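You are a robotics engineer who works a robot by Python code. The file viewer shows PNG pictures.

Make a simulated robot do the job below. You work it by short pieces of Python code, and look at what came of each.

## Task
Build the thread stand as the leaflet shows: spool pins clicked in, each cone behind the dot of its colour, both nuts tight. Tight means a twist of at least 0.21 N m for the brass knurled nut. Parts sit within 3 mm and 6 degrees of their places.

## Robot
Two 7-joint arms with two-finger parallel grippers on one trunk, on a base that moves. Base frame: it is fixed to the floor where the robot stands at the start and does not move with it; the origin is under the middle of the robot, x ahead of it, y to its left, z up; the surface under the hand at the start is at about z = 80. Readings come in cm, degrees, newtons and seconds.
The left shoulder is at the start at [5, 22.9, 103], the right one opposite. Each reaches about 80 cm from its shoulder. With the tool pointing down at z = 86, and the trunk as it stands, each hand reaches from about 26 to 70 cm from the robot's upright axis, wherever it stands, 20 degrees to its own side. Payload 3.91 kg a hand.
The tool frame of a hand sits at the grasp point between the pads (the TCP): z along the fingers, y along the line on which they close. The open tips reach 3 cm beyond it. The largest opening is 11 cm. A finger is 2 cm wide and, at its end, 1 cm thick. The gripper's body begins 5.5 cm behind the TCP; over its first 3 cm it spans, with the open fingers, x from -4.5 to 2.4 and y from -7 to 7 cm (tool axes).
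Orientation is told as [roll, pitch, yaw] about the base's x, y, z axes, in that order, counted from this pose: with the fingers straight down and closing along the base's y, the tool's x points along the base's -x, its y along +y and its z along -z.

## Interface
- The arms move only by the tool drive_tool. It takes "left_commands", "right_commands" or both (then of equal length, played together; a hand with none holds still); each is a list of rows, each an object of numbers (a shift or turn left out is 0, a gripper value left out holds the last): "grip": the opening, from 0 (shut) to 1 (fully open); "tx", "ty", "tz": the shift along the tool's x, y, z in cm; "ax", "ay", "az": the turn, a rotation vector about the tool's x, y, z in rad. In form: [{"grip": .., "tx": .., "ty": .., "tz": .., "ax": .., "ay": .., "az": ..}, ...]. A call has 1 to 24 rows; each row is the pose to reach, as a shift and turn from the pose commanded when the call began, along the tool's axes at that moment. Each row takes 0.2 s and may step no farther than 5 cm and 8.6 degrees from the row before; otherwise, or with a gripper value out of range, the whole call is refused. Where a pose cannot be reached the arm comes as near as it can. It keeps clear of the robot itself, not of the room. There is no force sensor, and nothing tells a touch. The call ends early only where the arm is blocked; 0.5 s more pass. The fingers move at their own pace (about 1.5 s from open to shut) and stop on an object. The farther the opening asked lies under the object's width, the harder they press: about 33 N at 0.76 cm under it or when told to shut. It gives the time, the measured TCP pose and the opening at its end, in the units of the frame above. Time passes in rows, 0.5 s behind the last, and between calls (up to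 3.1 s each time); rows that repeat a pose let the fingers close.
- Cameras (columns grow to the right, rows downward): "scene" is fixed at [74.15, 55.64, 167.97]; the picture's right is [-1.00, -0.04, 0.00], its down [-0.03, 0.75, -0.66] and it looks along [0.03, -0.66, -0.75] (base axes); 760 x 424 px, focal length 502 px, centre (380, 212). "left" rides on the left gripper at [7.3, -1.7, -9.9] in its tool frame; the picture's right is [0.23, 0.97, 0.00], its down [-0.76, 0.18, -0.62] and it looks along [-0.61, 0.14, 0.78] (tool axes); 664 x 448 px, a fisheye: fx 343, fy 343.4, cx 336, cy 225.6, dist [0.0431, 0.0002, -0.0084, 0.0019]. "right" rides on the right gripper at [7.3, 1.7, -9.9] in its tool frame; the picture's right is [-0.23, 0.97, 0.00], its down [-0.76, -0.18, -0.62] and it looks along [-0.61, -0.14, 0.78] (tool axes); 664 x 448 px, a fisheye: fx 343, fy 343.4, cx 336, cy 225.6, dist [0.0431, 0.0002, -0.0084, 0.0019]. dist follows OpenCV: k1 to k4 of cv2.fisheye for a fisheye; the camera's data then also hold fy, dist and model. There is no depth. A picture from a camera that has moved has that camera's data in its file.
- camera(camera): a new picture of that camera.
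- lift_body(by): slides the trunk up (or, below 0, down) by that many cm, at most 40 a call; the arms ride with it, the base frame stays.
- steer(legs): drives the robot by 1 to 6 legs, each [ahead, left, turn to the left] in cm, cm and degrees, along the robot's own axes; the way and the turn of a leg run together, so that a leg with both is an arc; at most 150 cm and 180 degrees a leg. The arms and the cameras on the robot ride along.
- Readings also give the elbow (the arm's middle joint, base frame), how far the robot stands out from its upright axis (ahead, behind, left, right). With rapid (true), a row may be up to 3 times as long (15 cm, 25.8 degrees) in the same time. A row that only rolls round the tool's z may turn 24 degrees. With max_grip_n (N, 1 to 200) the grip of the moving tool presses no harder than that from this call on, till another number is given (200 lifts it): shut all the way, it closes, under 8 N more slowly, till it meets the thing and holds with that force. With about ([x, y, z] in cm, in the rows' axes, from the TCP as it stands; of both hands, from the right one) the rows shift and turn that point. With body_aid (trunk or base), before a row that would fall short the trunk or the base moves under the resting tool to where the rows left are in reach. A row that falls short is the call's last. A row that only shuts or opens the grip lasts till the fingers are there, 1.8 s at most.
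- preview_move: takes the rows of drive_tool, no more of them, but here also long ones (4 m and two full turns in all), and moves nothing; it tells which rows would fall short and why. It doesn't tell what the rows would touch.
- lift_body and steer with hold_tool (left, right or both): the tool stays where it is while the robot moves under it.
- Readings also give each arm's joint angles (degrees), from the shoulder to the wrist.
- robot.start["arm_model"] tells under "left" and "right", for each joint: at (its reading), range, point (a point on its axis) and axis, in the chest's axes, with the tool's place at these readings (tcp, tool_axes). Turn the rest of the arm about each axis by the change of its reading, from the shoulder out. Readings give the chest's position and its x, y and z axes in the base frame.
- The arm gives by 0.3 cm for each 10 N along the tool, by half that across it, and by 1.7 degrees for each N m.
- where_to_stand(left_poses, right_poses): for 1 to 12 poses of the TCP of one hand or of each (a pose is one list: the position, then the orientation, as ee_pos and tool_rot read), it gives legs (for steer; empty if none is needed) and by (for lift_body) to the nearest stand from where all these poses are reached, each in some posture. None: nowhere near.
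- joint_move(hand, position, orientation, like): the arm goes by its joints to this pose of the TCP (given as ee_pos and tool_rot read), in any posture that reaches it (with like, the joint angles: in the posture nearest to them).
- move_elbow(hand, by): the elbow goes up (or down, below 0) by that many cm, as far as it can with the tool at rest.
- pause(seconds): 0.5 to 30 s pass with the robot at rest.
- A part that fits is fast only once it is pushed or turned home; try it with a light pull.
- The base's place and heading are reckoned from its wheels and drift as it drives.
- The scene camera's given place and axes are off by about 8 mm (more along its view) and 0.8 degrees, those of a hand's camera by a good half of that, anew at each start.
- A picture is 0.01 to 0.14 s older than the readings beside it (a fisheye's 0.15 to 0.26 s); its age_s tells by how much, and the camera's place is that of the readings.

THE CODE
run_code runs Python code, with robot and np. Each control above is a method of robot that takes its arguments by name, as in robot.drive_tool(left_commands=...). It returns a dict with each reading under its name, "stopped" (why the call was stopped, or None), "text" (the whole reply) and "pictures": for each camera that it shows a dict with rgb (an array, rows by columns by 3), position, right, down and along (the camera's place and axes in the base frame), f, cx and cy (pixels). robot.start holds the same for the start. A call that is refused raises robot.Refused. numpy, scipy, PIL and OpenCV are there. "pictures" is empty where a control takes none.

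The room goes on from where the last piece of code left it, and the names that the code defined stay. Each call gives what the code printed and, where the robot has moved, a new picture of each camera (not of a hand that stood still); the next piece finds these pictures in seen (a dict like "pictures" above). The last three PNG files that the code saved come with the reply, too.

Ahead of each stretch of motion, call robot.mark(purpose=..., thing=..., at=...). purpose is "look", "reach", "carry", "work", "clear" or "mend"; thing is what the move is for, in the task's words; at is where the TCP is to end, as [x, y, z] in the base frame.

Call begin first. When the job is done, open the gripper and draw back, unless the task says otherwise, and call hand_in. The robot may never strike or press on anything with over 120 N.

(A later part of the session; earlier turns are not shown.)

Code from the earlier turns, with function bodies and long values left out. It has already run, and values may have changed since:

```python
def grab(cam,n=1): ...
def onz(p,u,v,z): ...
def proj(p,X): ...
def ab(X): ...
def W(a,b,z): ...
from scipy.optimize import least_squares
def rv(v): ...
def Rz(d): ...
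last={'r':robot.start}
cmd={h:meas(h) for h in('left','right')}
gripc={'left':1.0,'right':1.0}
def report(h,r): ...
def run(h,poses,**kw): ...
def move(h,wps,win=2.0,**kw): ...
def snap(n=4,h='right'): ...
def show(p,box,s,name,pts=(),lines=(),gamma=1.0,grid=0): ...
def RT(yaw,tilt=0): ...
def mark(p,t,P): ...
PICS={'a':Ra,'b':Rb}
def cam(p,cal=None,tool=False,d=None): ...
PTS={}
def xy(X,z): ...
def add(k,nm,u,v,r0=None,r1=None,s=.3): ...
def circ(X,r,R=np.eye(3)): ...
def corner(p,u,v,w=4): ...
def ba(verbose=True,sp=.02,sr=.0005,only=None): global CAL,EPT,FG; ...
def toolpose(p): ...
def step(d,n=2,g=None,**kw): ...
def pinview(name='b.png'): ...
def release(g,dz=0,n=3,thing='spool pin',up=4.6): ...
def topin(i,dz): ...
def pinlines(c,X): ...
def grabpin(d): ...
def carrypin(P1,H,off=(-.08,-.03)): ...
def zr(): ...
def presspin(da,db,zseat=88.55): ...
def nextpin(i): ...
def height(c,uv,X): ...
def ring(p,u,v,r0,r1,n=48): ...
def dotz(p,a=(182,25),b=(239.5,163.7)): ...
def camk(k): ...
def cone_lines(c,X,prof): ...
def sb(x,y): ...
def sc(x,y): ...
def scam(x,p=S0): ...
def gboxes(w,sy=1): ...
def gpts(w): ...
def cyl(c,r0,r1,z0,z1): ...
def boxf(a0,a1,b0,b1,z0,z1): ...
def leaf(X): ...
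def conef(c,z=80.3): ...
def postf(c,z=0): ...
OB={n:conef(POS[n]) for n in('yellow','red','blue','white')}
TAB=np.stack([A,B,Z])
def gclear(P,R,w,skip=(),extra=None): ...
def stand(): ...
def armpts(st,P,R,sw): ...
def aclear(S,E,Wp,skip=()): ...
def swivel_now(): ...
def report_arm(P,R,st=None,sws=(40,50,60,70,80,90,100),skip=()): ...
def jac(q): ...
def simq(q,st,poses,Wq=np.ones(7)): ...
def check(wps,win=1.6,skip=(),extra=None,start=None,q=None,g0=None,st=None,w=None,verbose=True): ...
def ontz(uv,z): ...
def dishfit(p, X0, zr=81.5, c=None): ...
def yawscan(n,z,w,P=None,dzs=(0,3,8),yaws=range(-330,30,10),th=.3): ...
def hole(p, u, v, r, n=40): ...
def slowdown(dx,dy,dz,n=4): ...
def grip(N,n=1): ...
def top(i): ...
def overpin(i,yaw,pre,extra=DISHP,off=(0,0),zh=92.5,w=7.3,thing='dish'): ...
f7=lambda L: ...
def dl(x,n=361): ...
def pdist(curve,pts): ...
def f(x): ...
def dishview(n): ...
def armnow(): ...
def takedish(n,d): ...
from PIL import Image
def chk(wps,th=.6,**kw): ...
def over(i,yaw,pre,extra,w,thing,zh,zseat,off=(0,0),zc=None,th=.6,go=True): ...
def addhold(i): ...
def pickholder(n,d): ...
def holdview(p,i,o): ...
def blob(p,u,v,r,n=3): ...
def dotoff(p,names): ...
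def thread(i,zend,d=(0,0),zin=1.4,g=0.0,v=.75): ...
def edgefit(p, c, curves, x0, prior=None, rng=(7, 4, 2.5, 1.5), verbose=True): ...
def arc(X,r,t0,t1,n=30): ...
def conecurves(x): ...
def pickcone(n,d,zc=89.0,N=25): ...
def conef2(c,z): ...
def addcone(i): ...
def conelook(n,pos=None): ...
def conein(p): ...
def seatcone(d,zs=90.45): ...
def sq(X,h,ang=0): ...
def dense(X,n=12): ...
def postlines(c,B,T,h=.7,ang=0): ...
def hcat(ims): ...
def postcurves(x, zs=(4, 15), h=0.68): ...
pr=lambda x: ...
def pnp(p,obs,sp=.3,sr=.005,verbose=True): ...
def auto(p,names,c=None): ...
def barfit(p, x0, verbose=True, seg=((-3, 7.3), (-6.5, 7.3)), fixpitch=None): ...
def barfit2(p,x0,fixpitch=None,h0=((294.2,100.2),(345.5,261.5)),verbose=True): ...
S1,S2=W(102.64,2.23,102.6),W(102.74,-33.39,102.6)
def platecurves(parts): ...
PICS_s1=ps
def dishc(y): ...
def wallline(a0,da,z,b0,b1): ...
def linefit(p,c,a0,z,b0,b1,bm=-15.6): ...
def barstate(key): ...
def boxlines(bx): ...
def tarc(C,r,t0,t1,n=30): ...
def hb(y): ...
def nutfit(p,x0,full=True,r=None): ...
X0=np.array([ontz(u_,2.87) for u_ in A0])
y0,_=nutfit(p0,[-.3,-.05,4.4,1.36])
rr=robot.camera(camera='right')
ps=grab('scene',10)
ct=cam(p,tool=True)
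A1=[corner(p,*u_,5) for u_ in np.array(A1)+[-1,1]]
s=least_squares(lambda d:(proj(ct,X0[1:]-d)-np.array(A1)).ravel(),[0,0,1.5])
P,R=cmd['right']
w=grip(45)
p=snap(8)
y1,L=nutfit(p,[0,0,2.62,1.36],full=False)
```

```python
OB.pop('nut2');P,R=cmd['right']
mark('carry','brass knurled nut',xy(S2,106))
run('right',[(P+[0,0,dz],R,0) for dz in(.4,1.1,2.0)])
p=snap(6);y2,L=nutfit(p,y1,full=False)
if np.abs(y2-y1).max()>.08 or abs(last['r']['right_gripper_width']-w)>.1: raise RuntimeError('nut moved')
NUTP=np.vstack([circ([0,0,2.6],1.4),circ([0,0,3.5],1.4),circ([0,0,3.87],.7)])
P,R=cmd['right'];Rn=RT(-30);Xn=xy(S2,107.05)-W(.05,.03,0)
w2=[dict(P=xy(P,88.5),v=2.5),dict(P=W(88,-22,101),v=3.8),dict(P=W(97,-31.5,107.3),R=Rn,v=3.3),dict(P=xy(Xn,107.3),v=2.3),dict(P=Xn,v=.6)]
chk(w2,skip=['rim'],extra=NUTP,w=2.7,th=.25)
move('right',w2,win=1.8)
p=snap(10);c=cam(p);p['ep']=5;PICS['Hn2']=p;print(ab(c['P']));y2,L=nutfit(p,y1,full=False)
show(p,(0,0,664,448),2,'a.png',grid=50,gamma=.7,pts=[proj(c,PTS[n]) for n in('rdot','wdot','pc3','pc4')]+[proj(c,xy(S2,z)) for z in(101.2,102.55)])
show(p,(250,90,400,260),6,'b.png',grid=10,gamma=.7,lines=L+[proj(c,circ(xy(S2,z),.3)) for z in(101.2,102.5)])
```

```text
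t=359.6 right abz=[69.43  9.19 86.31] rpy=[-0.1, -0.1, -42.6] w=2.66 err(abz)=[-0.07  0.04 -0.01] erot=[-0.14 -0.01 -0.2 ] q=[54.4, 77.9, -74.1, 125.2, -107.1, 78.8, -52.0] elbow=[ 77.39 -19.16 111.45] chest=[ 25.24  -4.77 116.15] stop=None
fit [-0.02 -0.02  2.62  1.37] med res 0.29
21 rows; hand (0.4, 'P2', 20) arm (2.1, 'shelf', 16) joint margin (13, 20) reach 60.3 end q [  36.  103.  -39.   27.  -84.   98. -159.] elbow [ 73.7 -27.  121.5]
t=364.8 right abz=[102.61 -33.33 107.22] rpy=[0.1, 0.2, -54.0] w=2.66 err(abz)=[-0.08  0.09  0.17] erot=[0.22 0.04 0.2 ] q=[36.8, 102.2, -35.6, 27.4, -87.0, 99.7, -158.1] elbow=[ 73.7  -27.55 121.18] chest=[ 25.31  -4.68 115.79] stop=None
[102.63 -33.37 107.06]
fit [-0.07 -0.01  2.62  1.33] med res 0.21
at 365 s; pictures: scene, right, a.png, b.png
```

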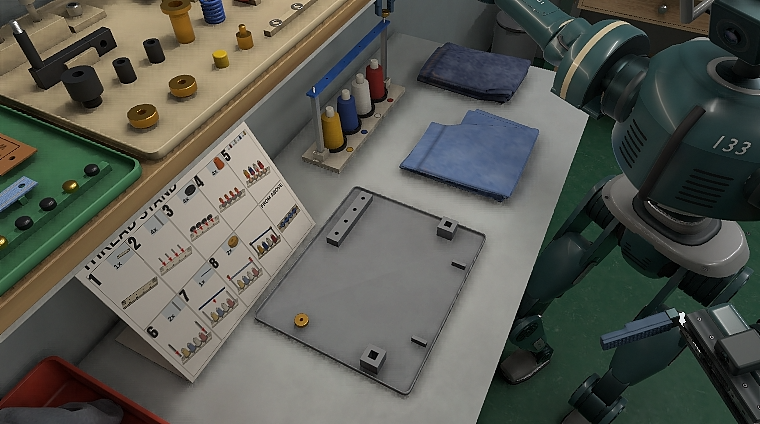

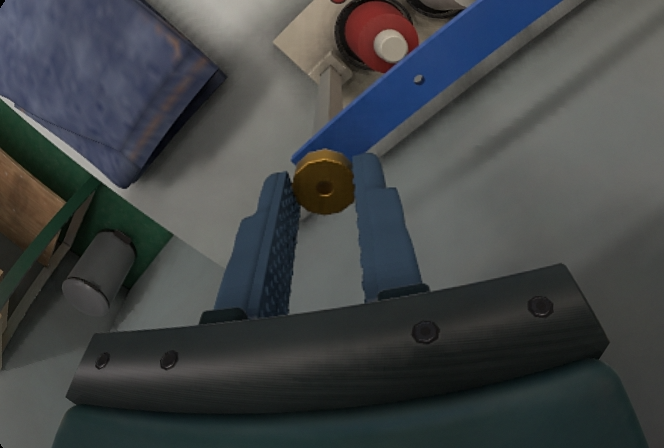

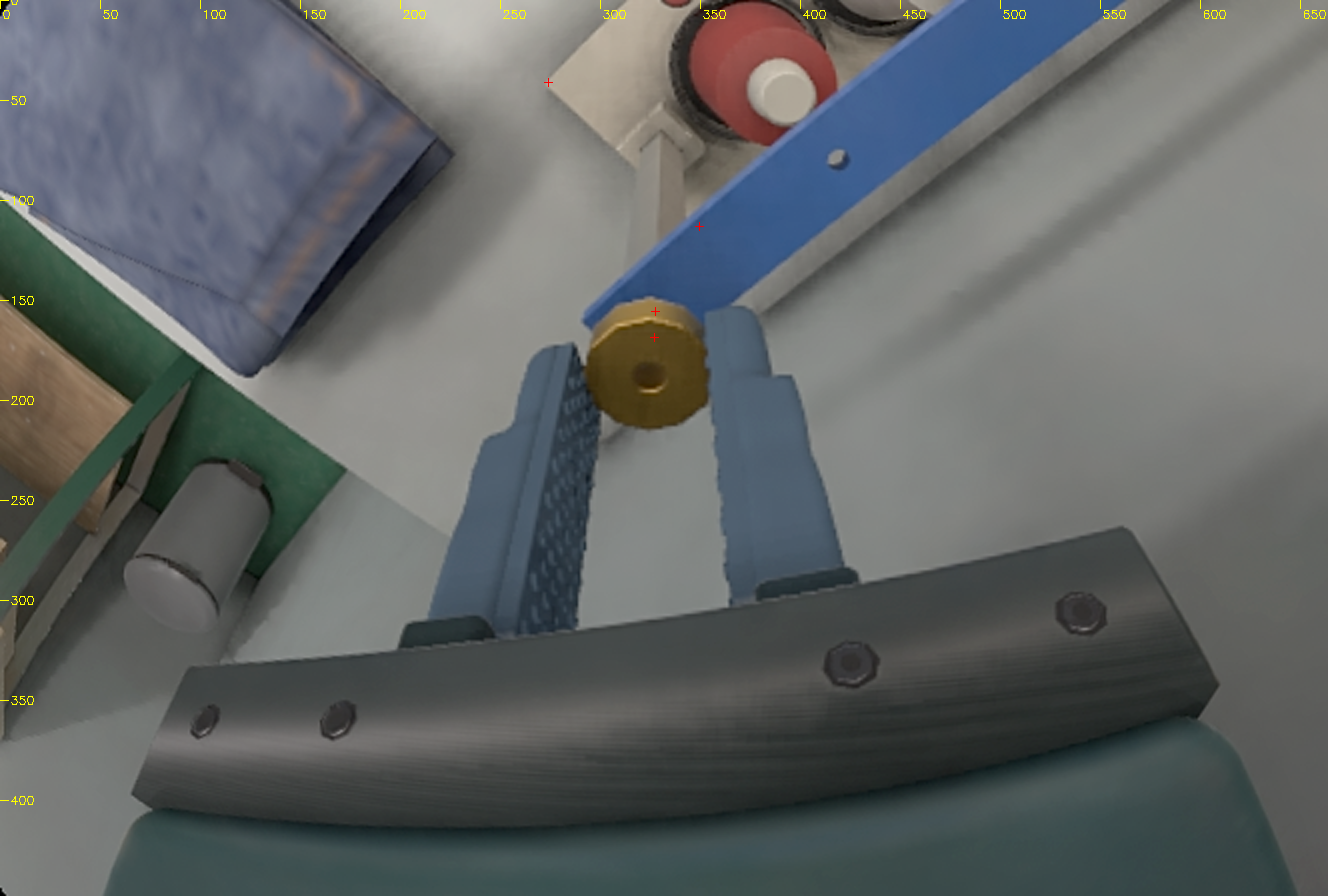

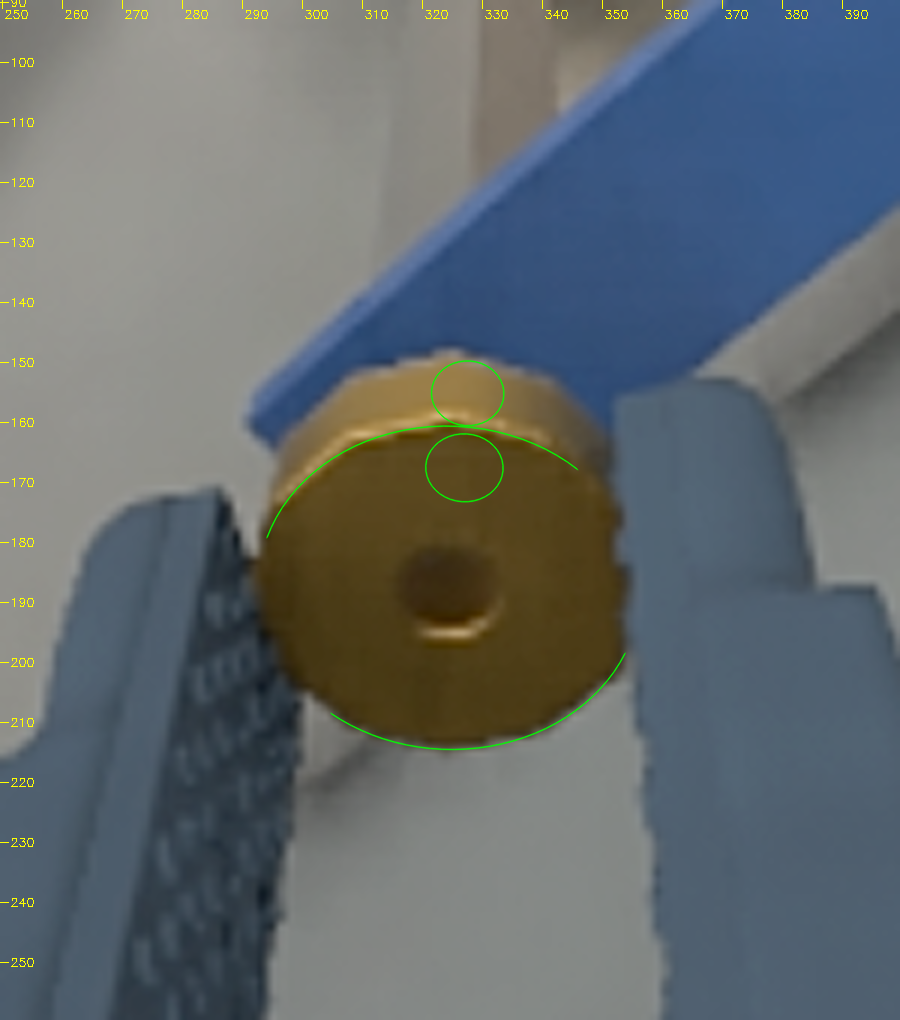

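```python
def studfit(p,S,sgn,x0=None,srange=((2.2,13),(-1.0,10)),name='b.png',box=(270,0,560,200),gh=True,side=-1):
    # bar end hole in the tool frame; sgn=+1 if the bar runs to +b from this stud
    c=cam(p);ct=cam(p,tool=True);Rt=c['R'].T;up=Rt@[0,0,1.];u0=(S1-S2)/np.linalg.norm(S1-S2)
    C0_=Rt@(xy(S,101.2)-c['P'])
    def fr(y):
        u=Rt@(Rz(y[3])@u0)*sgn;n=Rt@(Rz(y[3])@np.cross(u0,[0,0,1.]));return np.array(y[:3]),u,n   # n points to +a
    def cur(y):
        C,u,n=fr(y);L=lambda s0,s1,w_,dz:np.array([C+u*s+n*w_+up*dz for s in np.linspace(s0,s1,40)])
        return [L(*srange[0],-side*1.105,0),L(*srange[1],side*1.105,-.6),L(*srange[1],side*1.105,0)]
    y=np.array([*C0_,0]) if x0 is None else x0
    C,u,n=fr(y);g=proj(ct,C+u*5.8);uvg=None
    if gh:
        r=np.linalg.norm(proj(ct,C+u*6.05)-g);uvg=hole(p,*g,r*1.05)
    pr=lambda y:np.concatenate([(proj(ct,fr(y)[0]+fr(y)[1]*5.8)-uvg)*3 if gh else [(y[:3]-C0_)@fr(y)[1]*20],[(y[2]-C0_[2])*5]])
    y=least_squares(lambda y:np.concatenate([pr(y),(y-[*C0_,0])*.5]),y).x
    y,E=edgefit(p,ct,cur,y,prior=pr,rng=(3,2,1.2))
    C,u,n=fr(y);print('stud (tool)',C,'predicted',C0_,'stud abz',ab(c['P']+c['R']@C))
    show(p,box,4,name,grid=20,gamma=.7,lines=[proj(ct,X) for X in cur(y)],pts=[proj(ct,C+u*5.8),proj(ct,C-u*1.4+side*n*1.105),proj(ct,C-u*1.4+side*n*1.105-up*.6)]+([uvg] if gh else[]))
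    return y
ys=studfit(p,S2,1)
print(hole(p,324.4,188,8),ontz(hole(p,324.4,188,8),2.62))
```

```text
fit [-0.18 -0.01  5.79 -0.09] med res 0.11
stud (tool) [-0.18 -0.01  5.79] predicted [-0.15  0.05  5.86] stud abz [102.74 -33.46 101.27]
[324.6  188.03] [-0.03  0.01  2.62]
at 365 s; pictures: b.png
```

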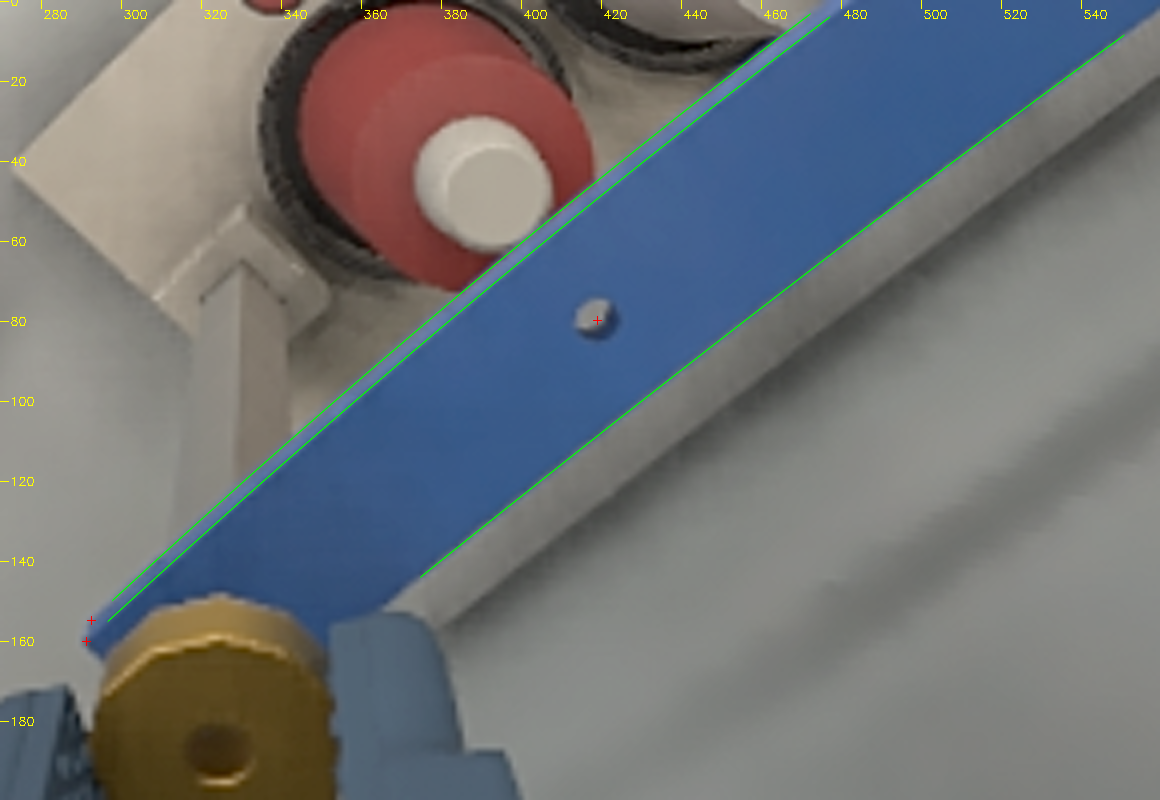

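```python
P,R=cmd['right'];P1=P+R@[-.15,-.02,0]
run('right',[(P1+[0,0,-.15],R,0),(P1+[0,0,-.35],R,0)])
snap(2);p=snap(8);ys=studfit(p,S2,1)
```

```text
t=365.7 right abz=[102.8  -33.43 106.78] rpy=[0.0, 0.2, -53.8] w=2.66 err(abz)=[-0.01  0.08  0.08] erot=[0.16 0.12 0.4 ] q=[36.6, 101.7, -35.6, 26.8, -87.1, 99.3, -158.5] elbow=[ 73.83 -27.3  120.78] chest=[ 25.31  -4.68 115.79] stop=None
fit [-0.03 -0.02  5.45 -0.27] med res 0.1
stud (tool) [-0.03 -0.02  5.45] predicted [-0.    0.06  5.49] stud abz [102.72 -33.47 101.24]
at 366 s; pictures: scene, right, b.png
```

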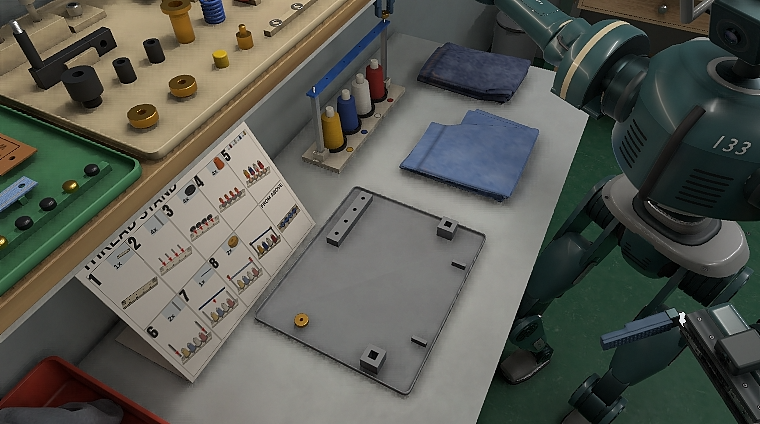

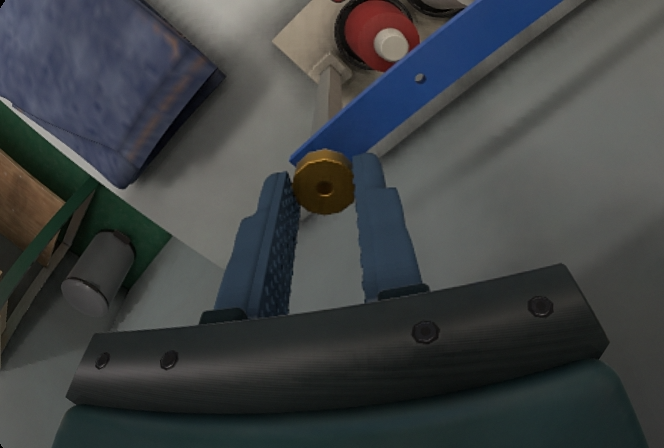

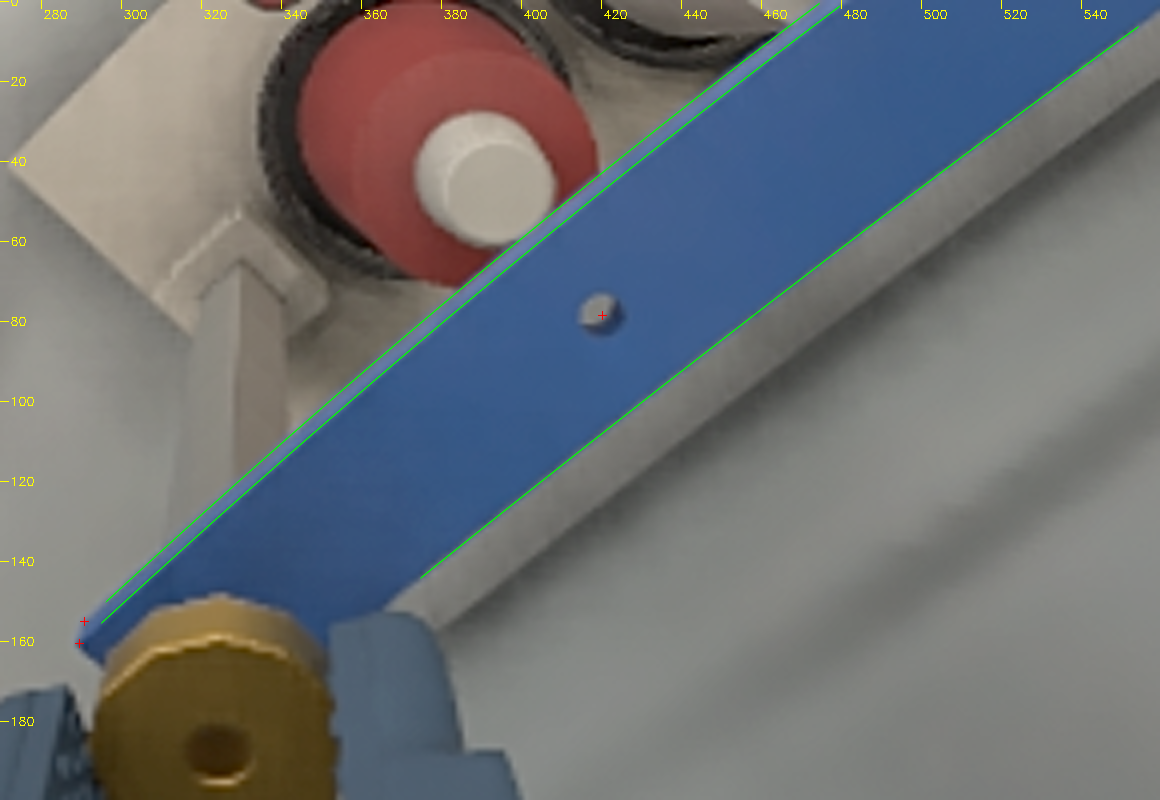

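```python
P,R=cmd['right'];e0=zr()-P[2];mark('work','brass knurled nut',xy(S2,105))
run('right',[(P+[0,0,-dz],R,0) for dz in(.2,.45,.7)])
e=zr()-cmd['right'][0][2]-e0;print('e',e)
snap(2);p=snap(8);ys=studfit(p,S2,1);y2,L=nutfit(p,y1,full=False)
```

```text
t=366.5 right abz=[102.93 -33.47 105.99] rpy=[0.0, 0.2, -54.0] w=2.66 err(abz)=[ 0.12  0.04 -0.01] erot=[0.16 0.12 0.2 ] q=[39.2, 101.6, -39.2, 27.5, -86.3, 98.5, -158.1] elbow=[ 73.85 -27.16 120.58] chest=[ 25.31  -4.68 115.79] stop=None
e -0.09000000000000341
fit [ 0.   -0.03  4.89 -0.11] med res 0.1
stud (tool) [ 0.   -0.03  4.89] predicted [0.13 0.02 4.73] stud abz [102.83 -33.5  101.03]
fit [-0.07 -0.02  2.62  1.33] med res 0.21
at 367 s; pictures: scene, right, b.png
```

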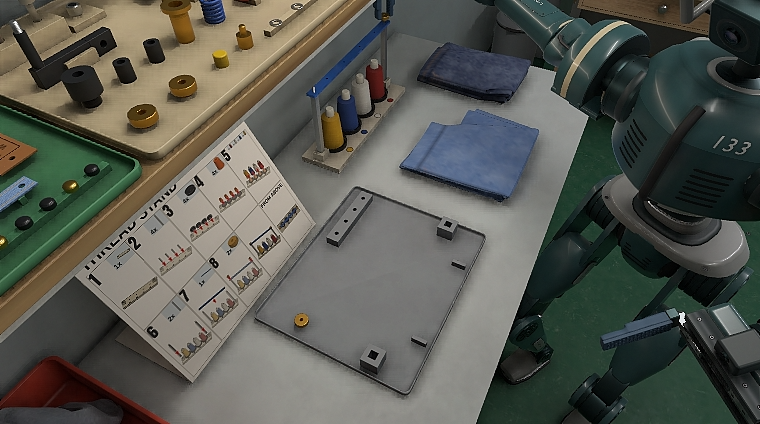

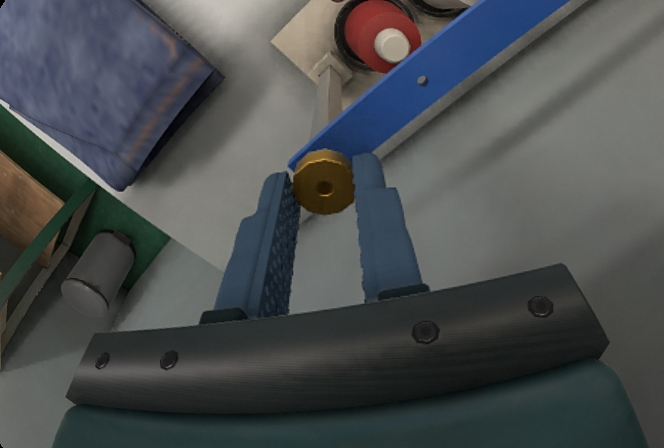

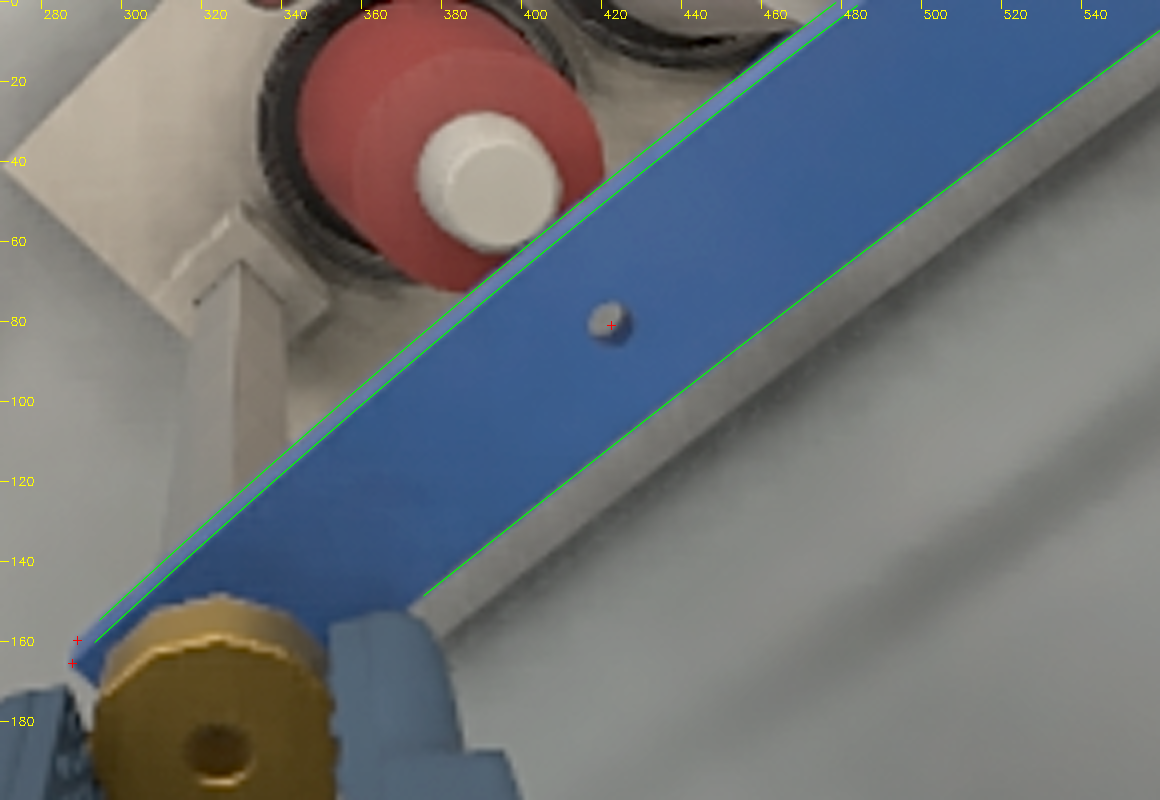

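```python
P,R=cmd['right']
run('right',[(P+[0,0,-dz],R,0) for dz in(.18,.35)])
e=zr()-cmd['right'][0][2]-e0;print('e',e)
snap(2);p=snap(8);ys=studfit(p,S2,1);y2,L=nutfit(p,y1,full=False)
```

```text
t=367.3 right abz=[102.74 -33.42 105.81] rpy=[0.0, 0.2, -54.0] w=2.66 err(abz)=[-0.07  0.09  0.16] erot=[0.16 0.12 0.2 ] q=[40.7, 101.7, -41.3, 28.1, -85.8, 98.0, -157.8] elbow=[ 73.45 -27.51 120.42] chest=[ 25.28  -4.67 115.79] stop=None
e 0.0799999999999983
fit [ 0.03 -0.02  4.52 -0.13] med res 0.1
stud (tool) [ 0.03 -0.02  4.52] predicted [-0.04  0.05  4.5 ] stud abz [102.65 -33.41 101.19]
fit [-0.07 -0.02  2.62  1.34] med res 0.27
at 367 s; pictures: scene, b.png
```

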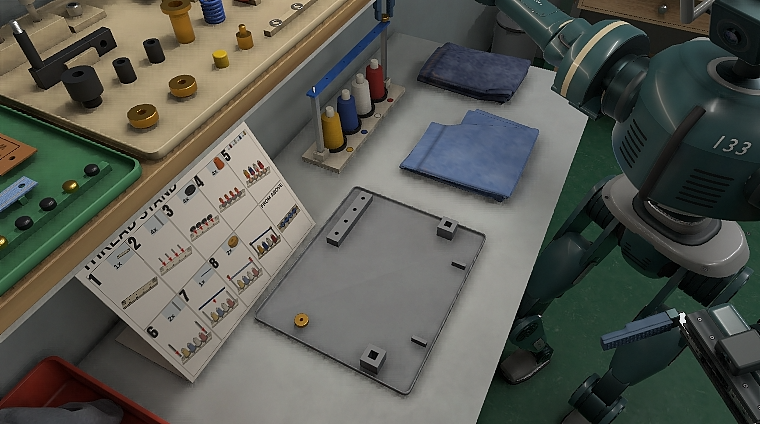

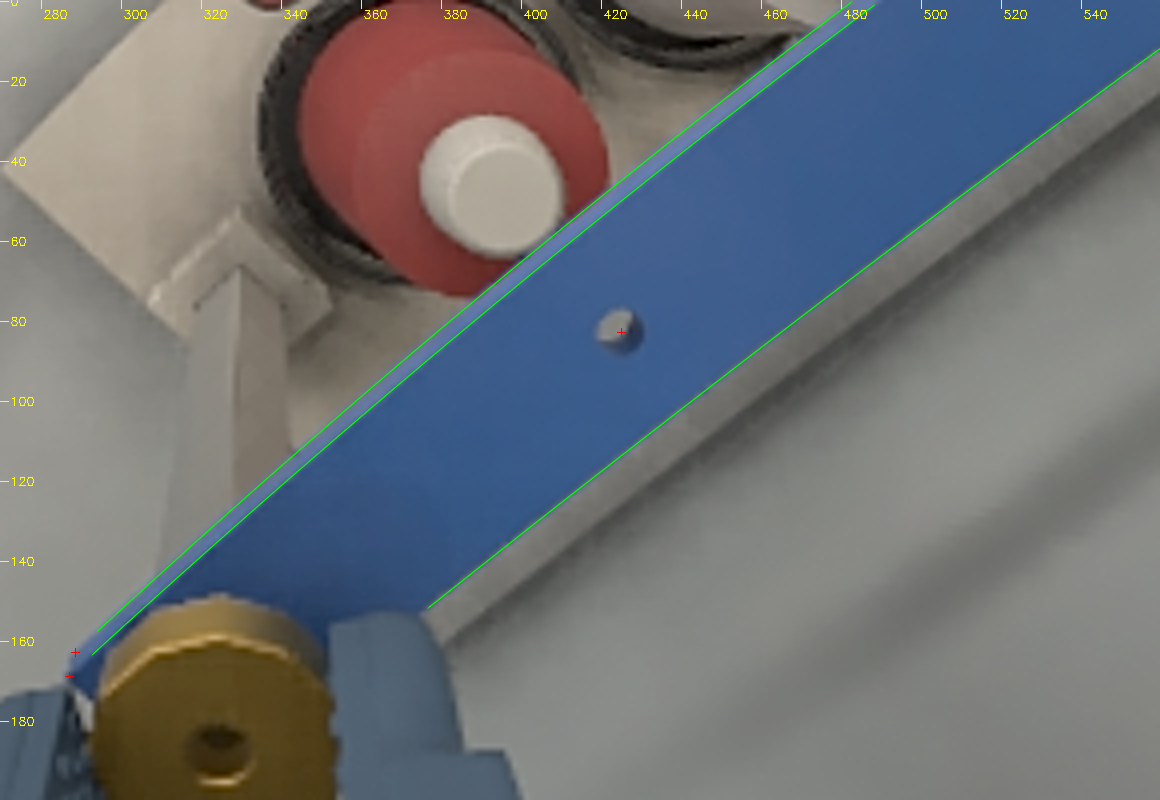

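```python
P,R=cmd['right']
run('right',[(P+[0,0,-dz],R,0) for dz in(.15,.3)])
e=zr()-cmd['right'][0][2]-e0;print('e',e)
snap(2);p=snap(8);ys=studfit(p,S2,1,srange=((2.2,11),(-.6,9)));y2,L=nutfit(p,y1,full=False)
```

```text
t=368.1 right abz=[102.62 -33.4  105.77] rpy=[0.1, 0.0, -54.0] w=2.66 err(abz)=[-0.19  0.11  0.42] erot=[ 0.06 -0.08  0.2 ] q=[42.4, 102.2, -43.6, 29.0, -85.0, 97.6, -157.4] elbow=[ 73.38 -27.8  120.63] chest=[ 25.24  -4.65 115.79] stop=None
e 0.3399999999999892
fit [ 0.04 -0.03  4.47 -0.42] med res 0.1
stud (tool) [ 0.04 -0.03  4.47] predicted [-0.11  0.1   4.52] stud abz [102.54 -33.43 101.25]
fit [-0.07 -0.02  2.62  1.34] med res 0.25
at 368 s; pictures: scene, b.png
```

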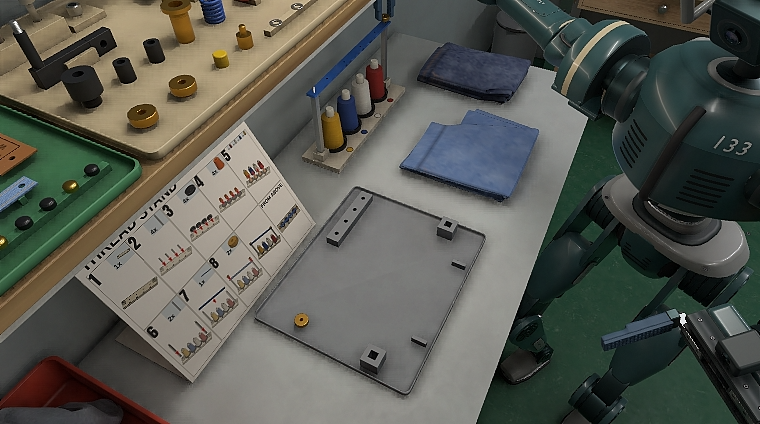

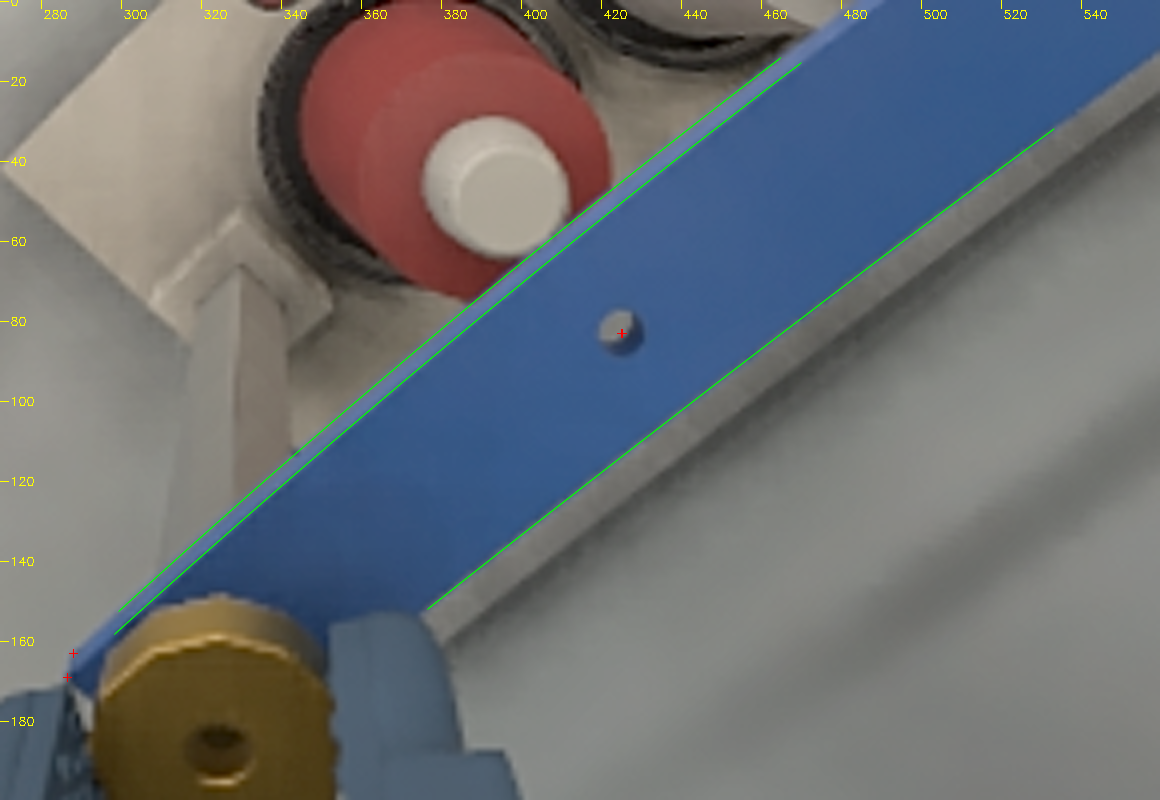

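```python
def rollrows(deg,g=None,vmax=22,ease=True):
    # rows that only roll about the tool's z; deg>0 is clockwise from above
    n=int(np.ceil(abs(deg)/vmax))+(1 if ease and abs(deg)>45 else 0);st=np.ones(n)
    if ease and n>2: st[0]=st[-1]=.5
    a=np.cumsum(st)/st.sum()*np.radians(deg)
    return [dict(az=float(x),**({} if g is None else dict(grip=float(g)))) for x in a]
def roll(deg,g=None,vmax=22,quiet=False,**kw):
    r=robot.drive_tool(right_commands=rollrows(deg,g,vmax),**kw);last['r']=r;P,R=cmd['right'];cmd['right']=(P,R@rv(np.array([0,0,np.radians(deg)])))
    if g is not None: gripc['right']=g
    if not quiet: report('right',r)
    if r['stopped'] or 'short' in r['text']: print(r['text']);raise RuntimeError('stopped')
    return r
print(last['r']["right joints allow a turn about the tool's z of"])
print(robot.preview_move(right_commands=rollrows(315,0))['text'])
```

```text
[330.0, -10.0]
every row is in reach
at 368 s; pictures: scene
```

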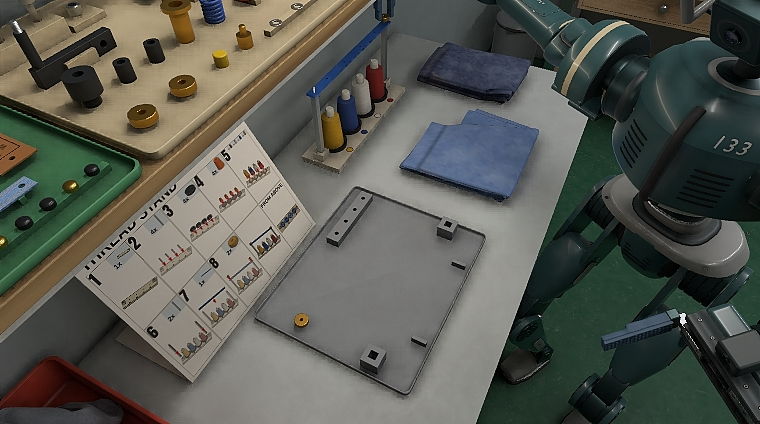

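```python
sp=robot.start['pictures'];ims=[]
tgt=[W(114.3,b,z) for b in(-45,-33,-21,2) for z in(105,116,125)]
for k in('left','right'):
    q=sp[k];print(k,ab(q['position']),TAB@np.array(q['along']));ims.append(show(q,(0,0,664,448),1,None,pts=[proj(q,X) for X in tgt],gamma=.7))
Image.fromarray(hcat(ims)).save('a.png')
c=cam(PICS['Hn2']);print(ab(onz(c,172,235,80)),ab(onz(c,222,268,80)))
for k,q in PICS.items():
    c=cam(q);uv=proj(c,W(114.3,-33,116));d=(W(114.3,-33,116)-c['position'])@c['along']
    if d>0 and 0<uv[0]<664 and 0<uv[1]<448: print(k,uv)
```

```text
left [ 35.84  16.85 123.09] [ 0.5   0.38 -0.78]
right [ 41.22 -12.88 122.41] [ 0.61  0.12 -0.78]
[102.89 -66.48  80.  ] [112.24 -66.29  80.  ]
at 368 s; pictures: a.png
```

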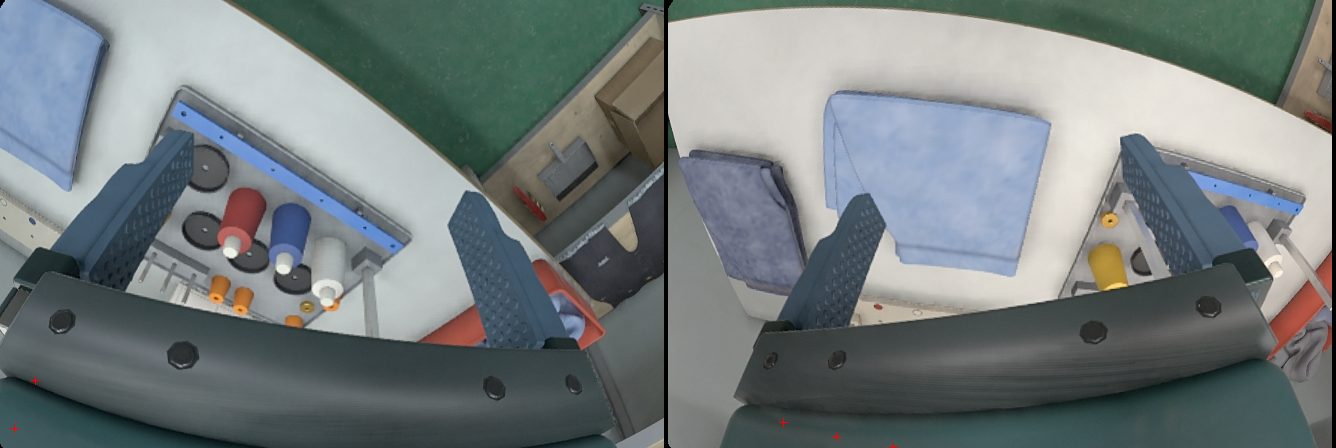

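```python
ang=np.cumsum([10,20,22,22,20,14,9,7,7,7,7,7,7,9,14,20,22,22,22,20,12]);print(ang[-1])
r=robot.drive_tool(right_commands=[dict(az=float(np.radians(a_)),grip=0.0) for a_ in ang],max_grip_n=18);last['r']=r
P,R=cmd['right'];cmd['right']=(P,R@rv(np.array([0,0,np.radians(ang[-1])])));report('right',r)
if r['stopped'] or 'short' in r['text']: print(r['text'])
snap(2);p=snap(8);c=cam(p)
show(p,(0,0,664,448),2,'a.png',grid=50,gamma=.7)
ys=studfit(p,S2,1,srange=((2.2,11),(1.6,9)),box=(270,60,620,260));y2,L=nutfit(p,y1,full=False)
```

```text
300
t=372.6 right abz=[102.69 -33.41 105.69] rpy=[-0.3, -0.1, 6.2] w=2.64 err(abz)=[-0.12  0.1   0.34] erot=[-0.29 -0.13  0.4 ] q=[38.8, 103.9, -47.3, 30.6, -77.9, 95.2, 142.9] elbow=[ 73.32 -27.73 121.43] chest=[ 25.09  -4.62 115.84] stop=None
fit [-0.01  0.05  4.37 -4.54] med res 0.11
stud (tool) [-0.01  0.05  4.37] predicted [-0.18 -0.04  4.39] stud abz [102.55 -33.4  101.21]
fit [-0.08 -0.05  2.62  1.35] med res 0.43
at 373 s; pictures: scene, right, a.png, b.png
```

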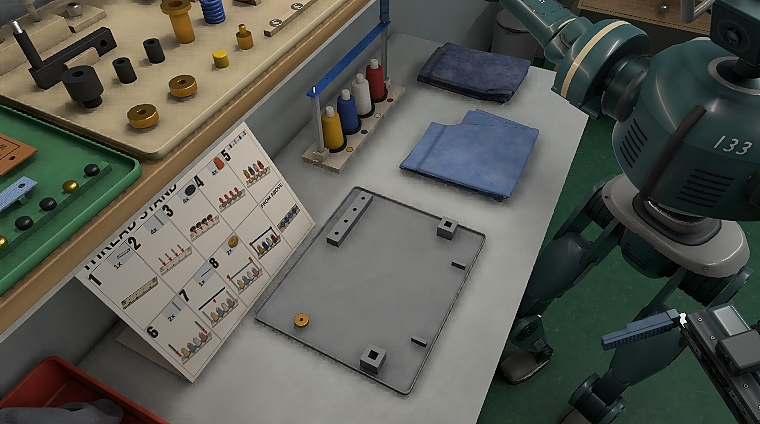

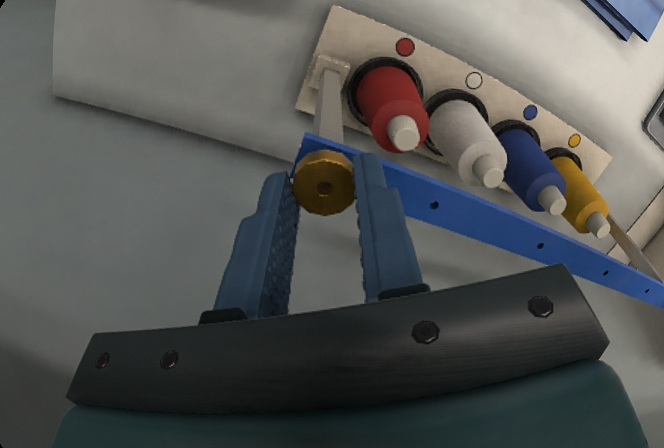

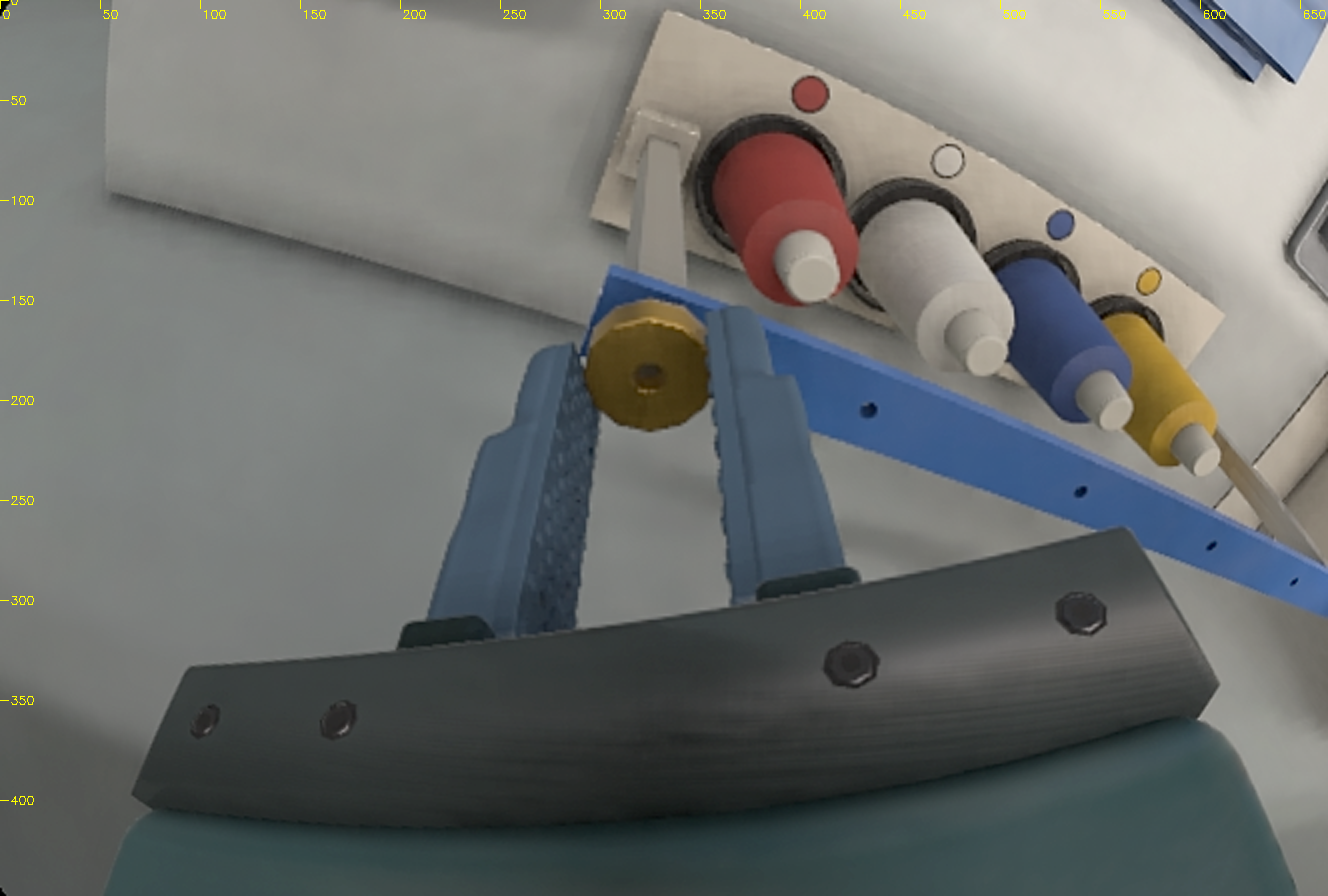

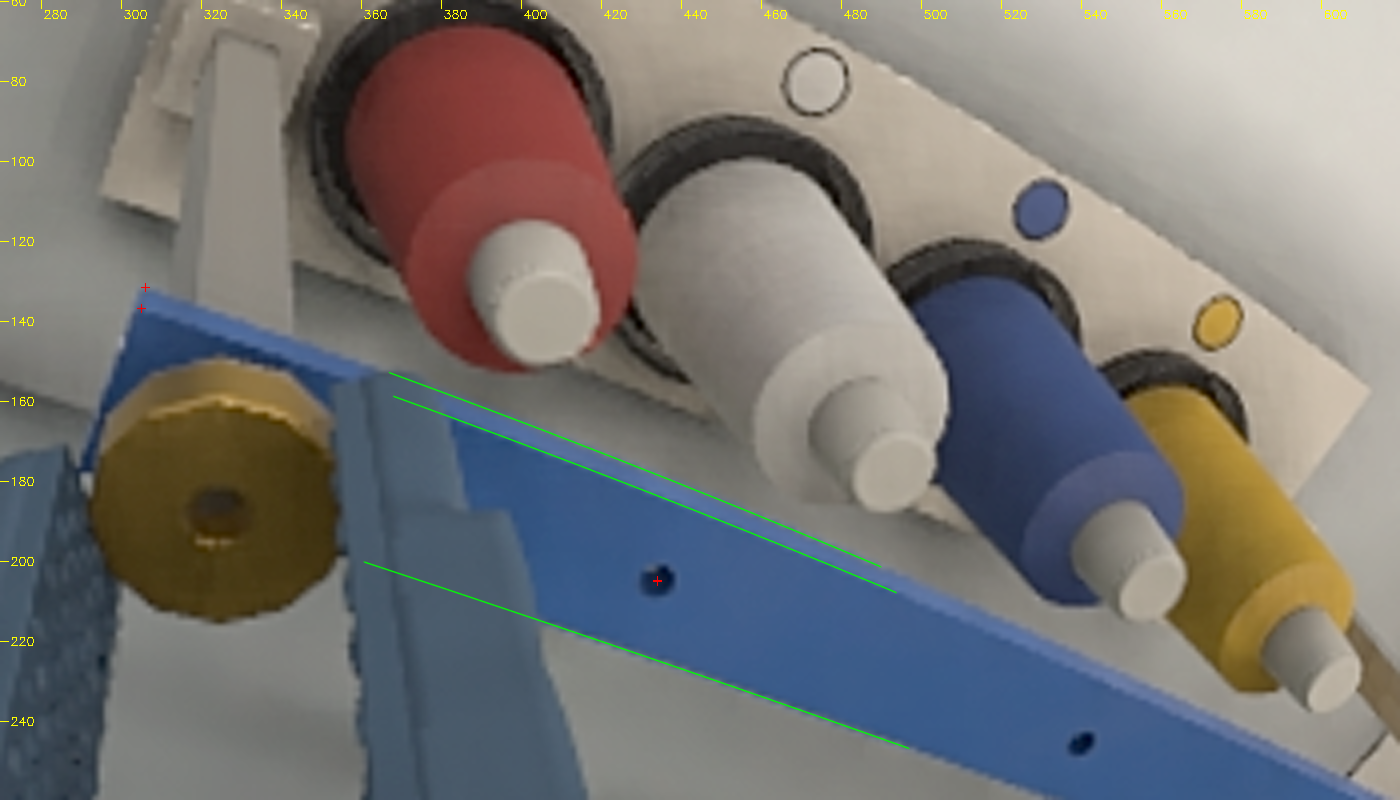

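```python
p=snap(8);c=cam(p);PICS['T1']=p;print(ab(c['P']))
for n,uv in(('rdot',(405,46.5)),('bdot',(530,112)),('ydot',(574,140.5))):
    u_,_=blob(p,*uv,9);print(n,ab(onz(c,*u_,81.24)),ab(PTS[n]))
for n,uv in(('pc4',(333,5)),('pc3',(295,108)),('pc2',(612,157.5))):print(n,ab(onz(c,*corner(p,*uv,3),81.24)),ab(PTS[n]))
print('wall',[ab(onz(c,*uv,80)) for uv in((54,96),(170,127),(285,160))])
ps=grab('scene',10)
Image.fromarray(hcat([show(PICS_s1,(290,0,420,185),5,None,gamma=.7,grid=20),show(ps,(290,0,420,185),5,None,gamma=.7,grid=20)])).save('a.png')
```

```text
[102.56 -33.44 105.58]
rdot [ 98.16 -27.39  81.24] [ 97.71 -27.6   81.24]
bdot [ 99.27 -11.35  81.24] [ 97.67 -11.59  81.24]
ydot [99.84 -3.33 81.24] [97.64 -3.58 81.26]
pc4 [ 96.52 -35.06  81.24] [ 96.6  -35.42  81.24]
pc3 [107.48 -35.77  81.24] [107.52 -35.35  81.25]
pc2 [99.17  4.47 81.24] [96.38  4.19 81.24]
wall [array([112.3 , -66.49,  80.  ]), array([113.51, -49.51,  80.  ]), array([114.33, -35.45,  80.  ])]
at 373 s; pictures: a.png
```

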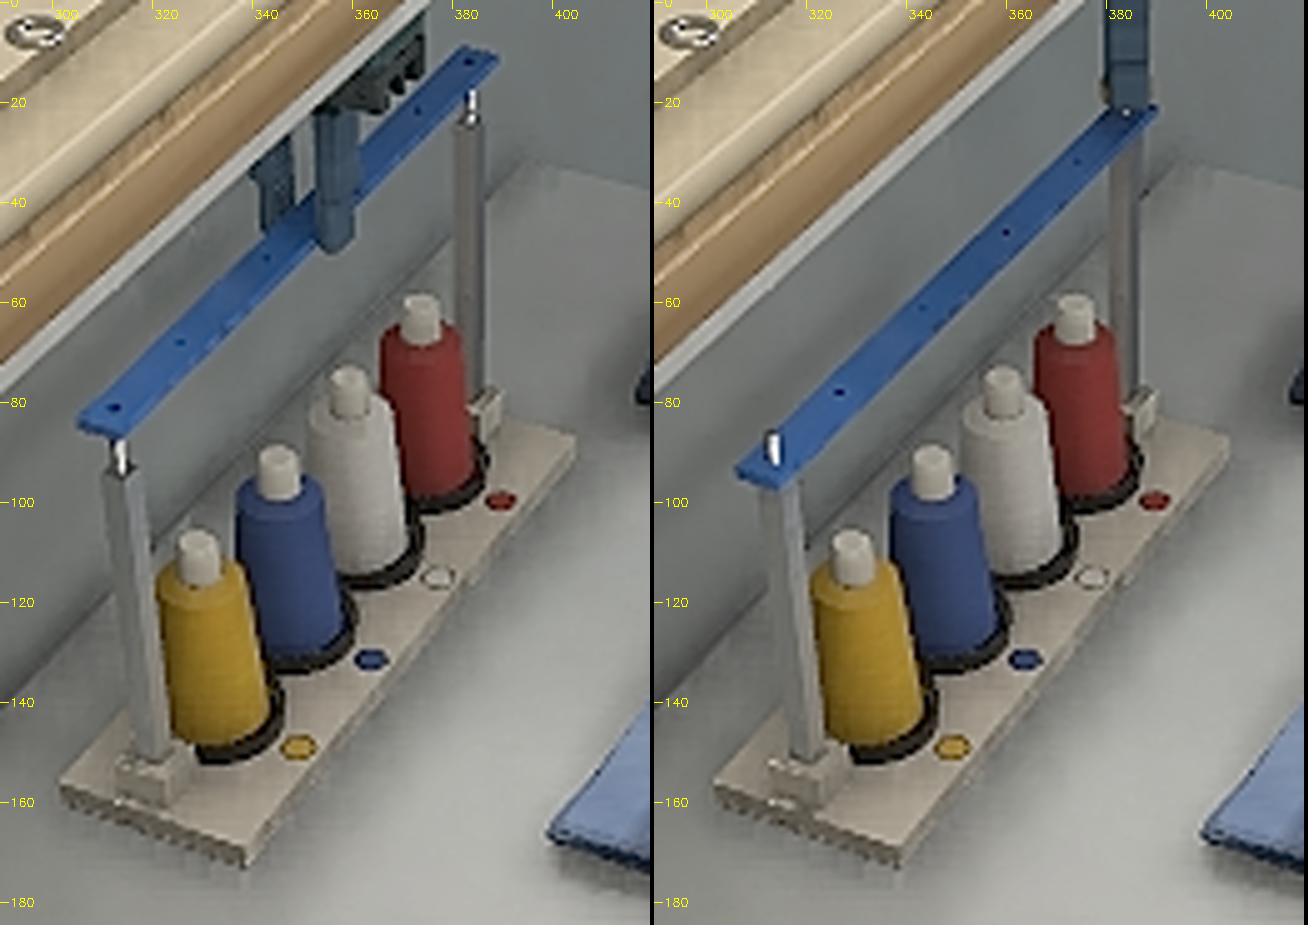

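```python
def back(deg=300,g=.355,close=None,dz=0,dxy=(0,0)):
    # open, roll back, (shift), optionally shut
    P,R=cmd['right'];t=R.T@W(dxy[0],dxy[1],-dz);rows=[dict(grip=g)]+rollrows(-deg,g,vmax=23)
    sh=dict(tx=float(t[0]),ty=float(t[1]),tz=float(t[2]))
    rows[-1]=dict(az=float(np.radians(-deg+4)),grip=g)
    rows.append(dict(az=float(np.radians(-deg)),grip=g,**sh))
    if close is not None: rows.append(dict(az=float(np.radians(-deg)),grip=0.0,**sh))
    r=robot.drive_tool(right_commands=rows,**({} if close is None else dict(max_grip_n=close)));last['r']=r
    cmd['right']=(P+W(dxy[0],dxy[1],-dz),R@rv(np.array([0,0,np.radians(-deg)])));gripc['right']=rows[-1]['grip'];report('right',r)
    if r['stopped'] or 'short' in r['text']: print(r['text']);raise RuntimeError('stopped')
back()
p=snap(8);ys=studfit(p,S2,1,srange=((2.8,11),(2.2,9)));y2,L=nutfit(p,[0,0,2.3,1.35],r=1.35)
show(p,(260,130,390,260),7,'a.png',grid=10,gamma=.7,lines=L)
```

```text
t=376.6 right abz=[102.69 -33.51 105.36] rpy=[0.2, -0.2, -54.2] w=3.86 err(abz)=[-0.12  0.    0.01] erot=[-0.05 -0.28  0.  ] q=[43.7, 102.7, -46.9, 30.3, -83.2, 96.4, -156.6] elbow=[ 73.34 -27.87 121.03] chest=[ 25.15  -4.63 115.89] stop=None
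fit [-0.04 -0.01  4.02  0.47] med res 0.1
stud (tool) [-0.04 -0.01  4.02] predicted [0.   0.09 4.1 ] stud abz [102.73 -33.5  101.28]
fit [-0.05  0.07  2.14  1.35] med res 0.45
at 377 s; pictures: scene, right, b.png, a.png
```

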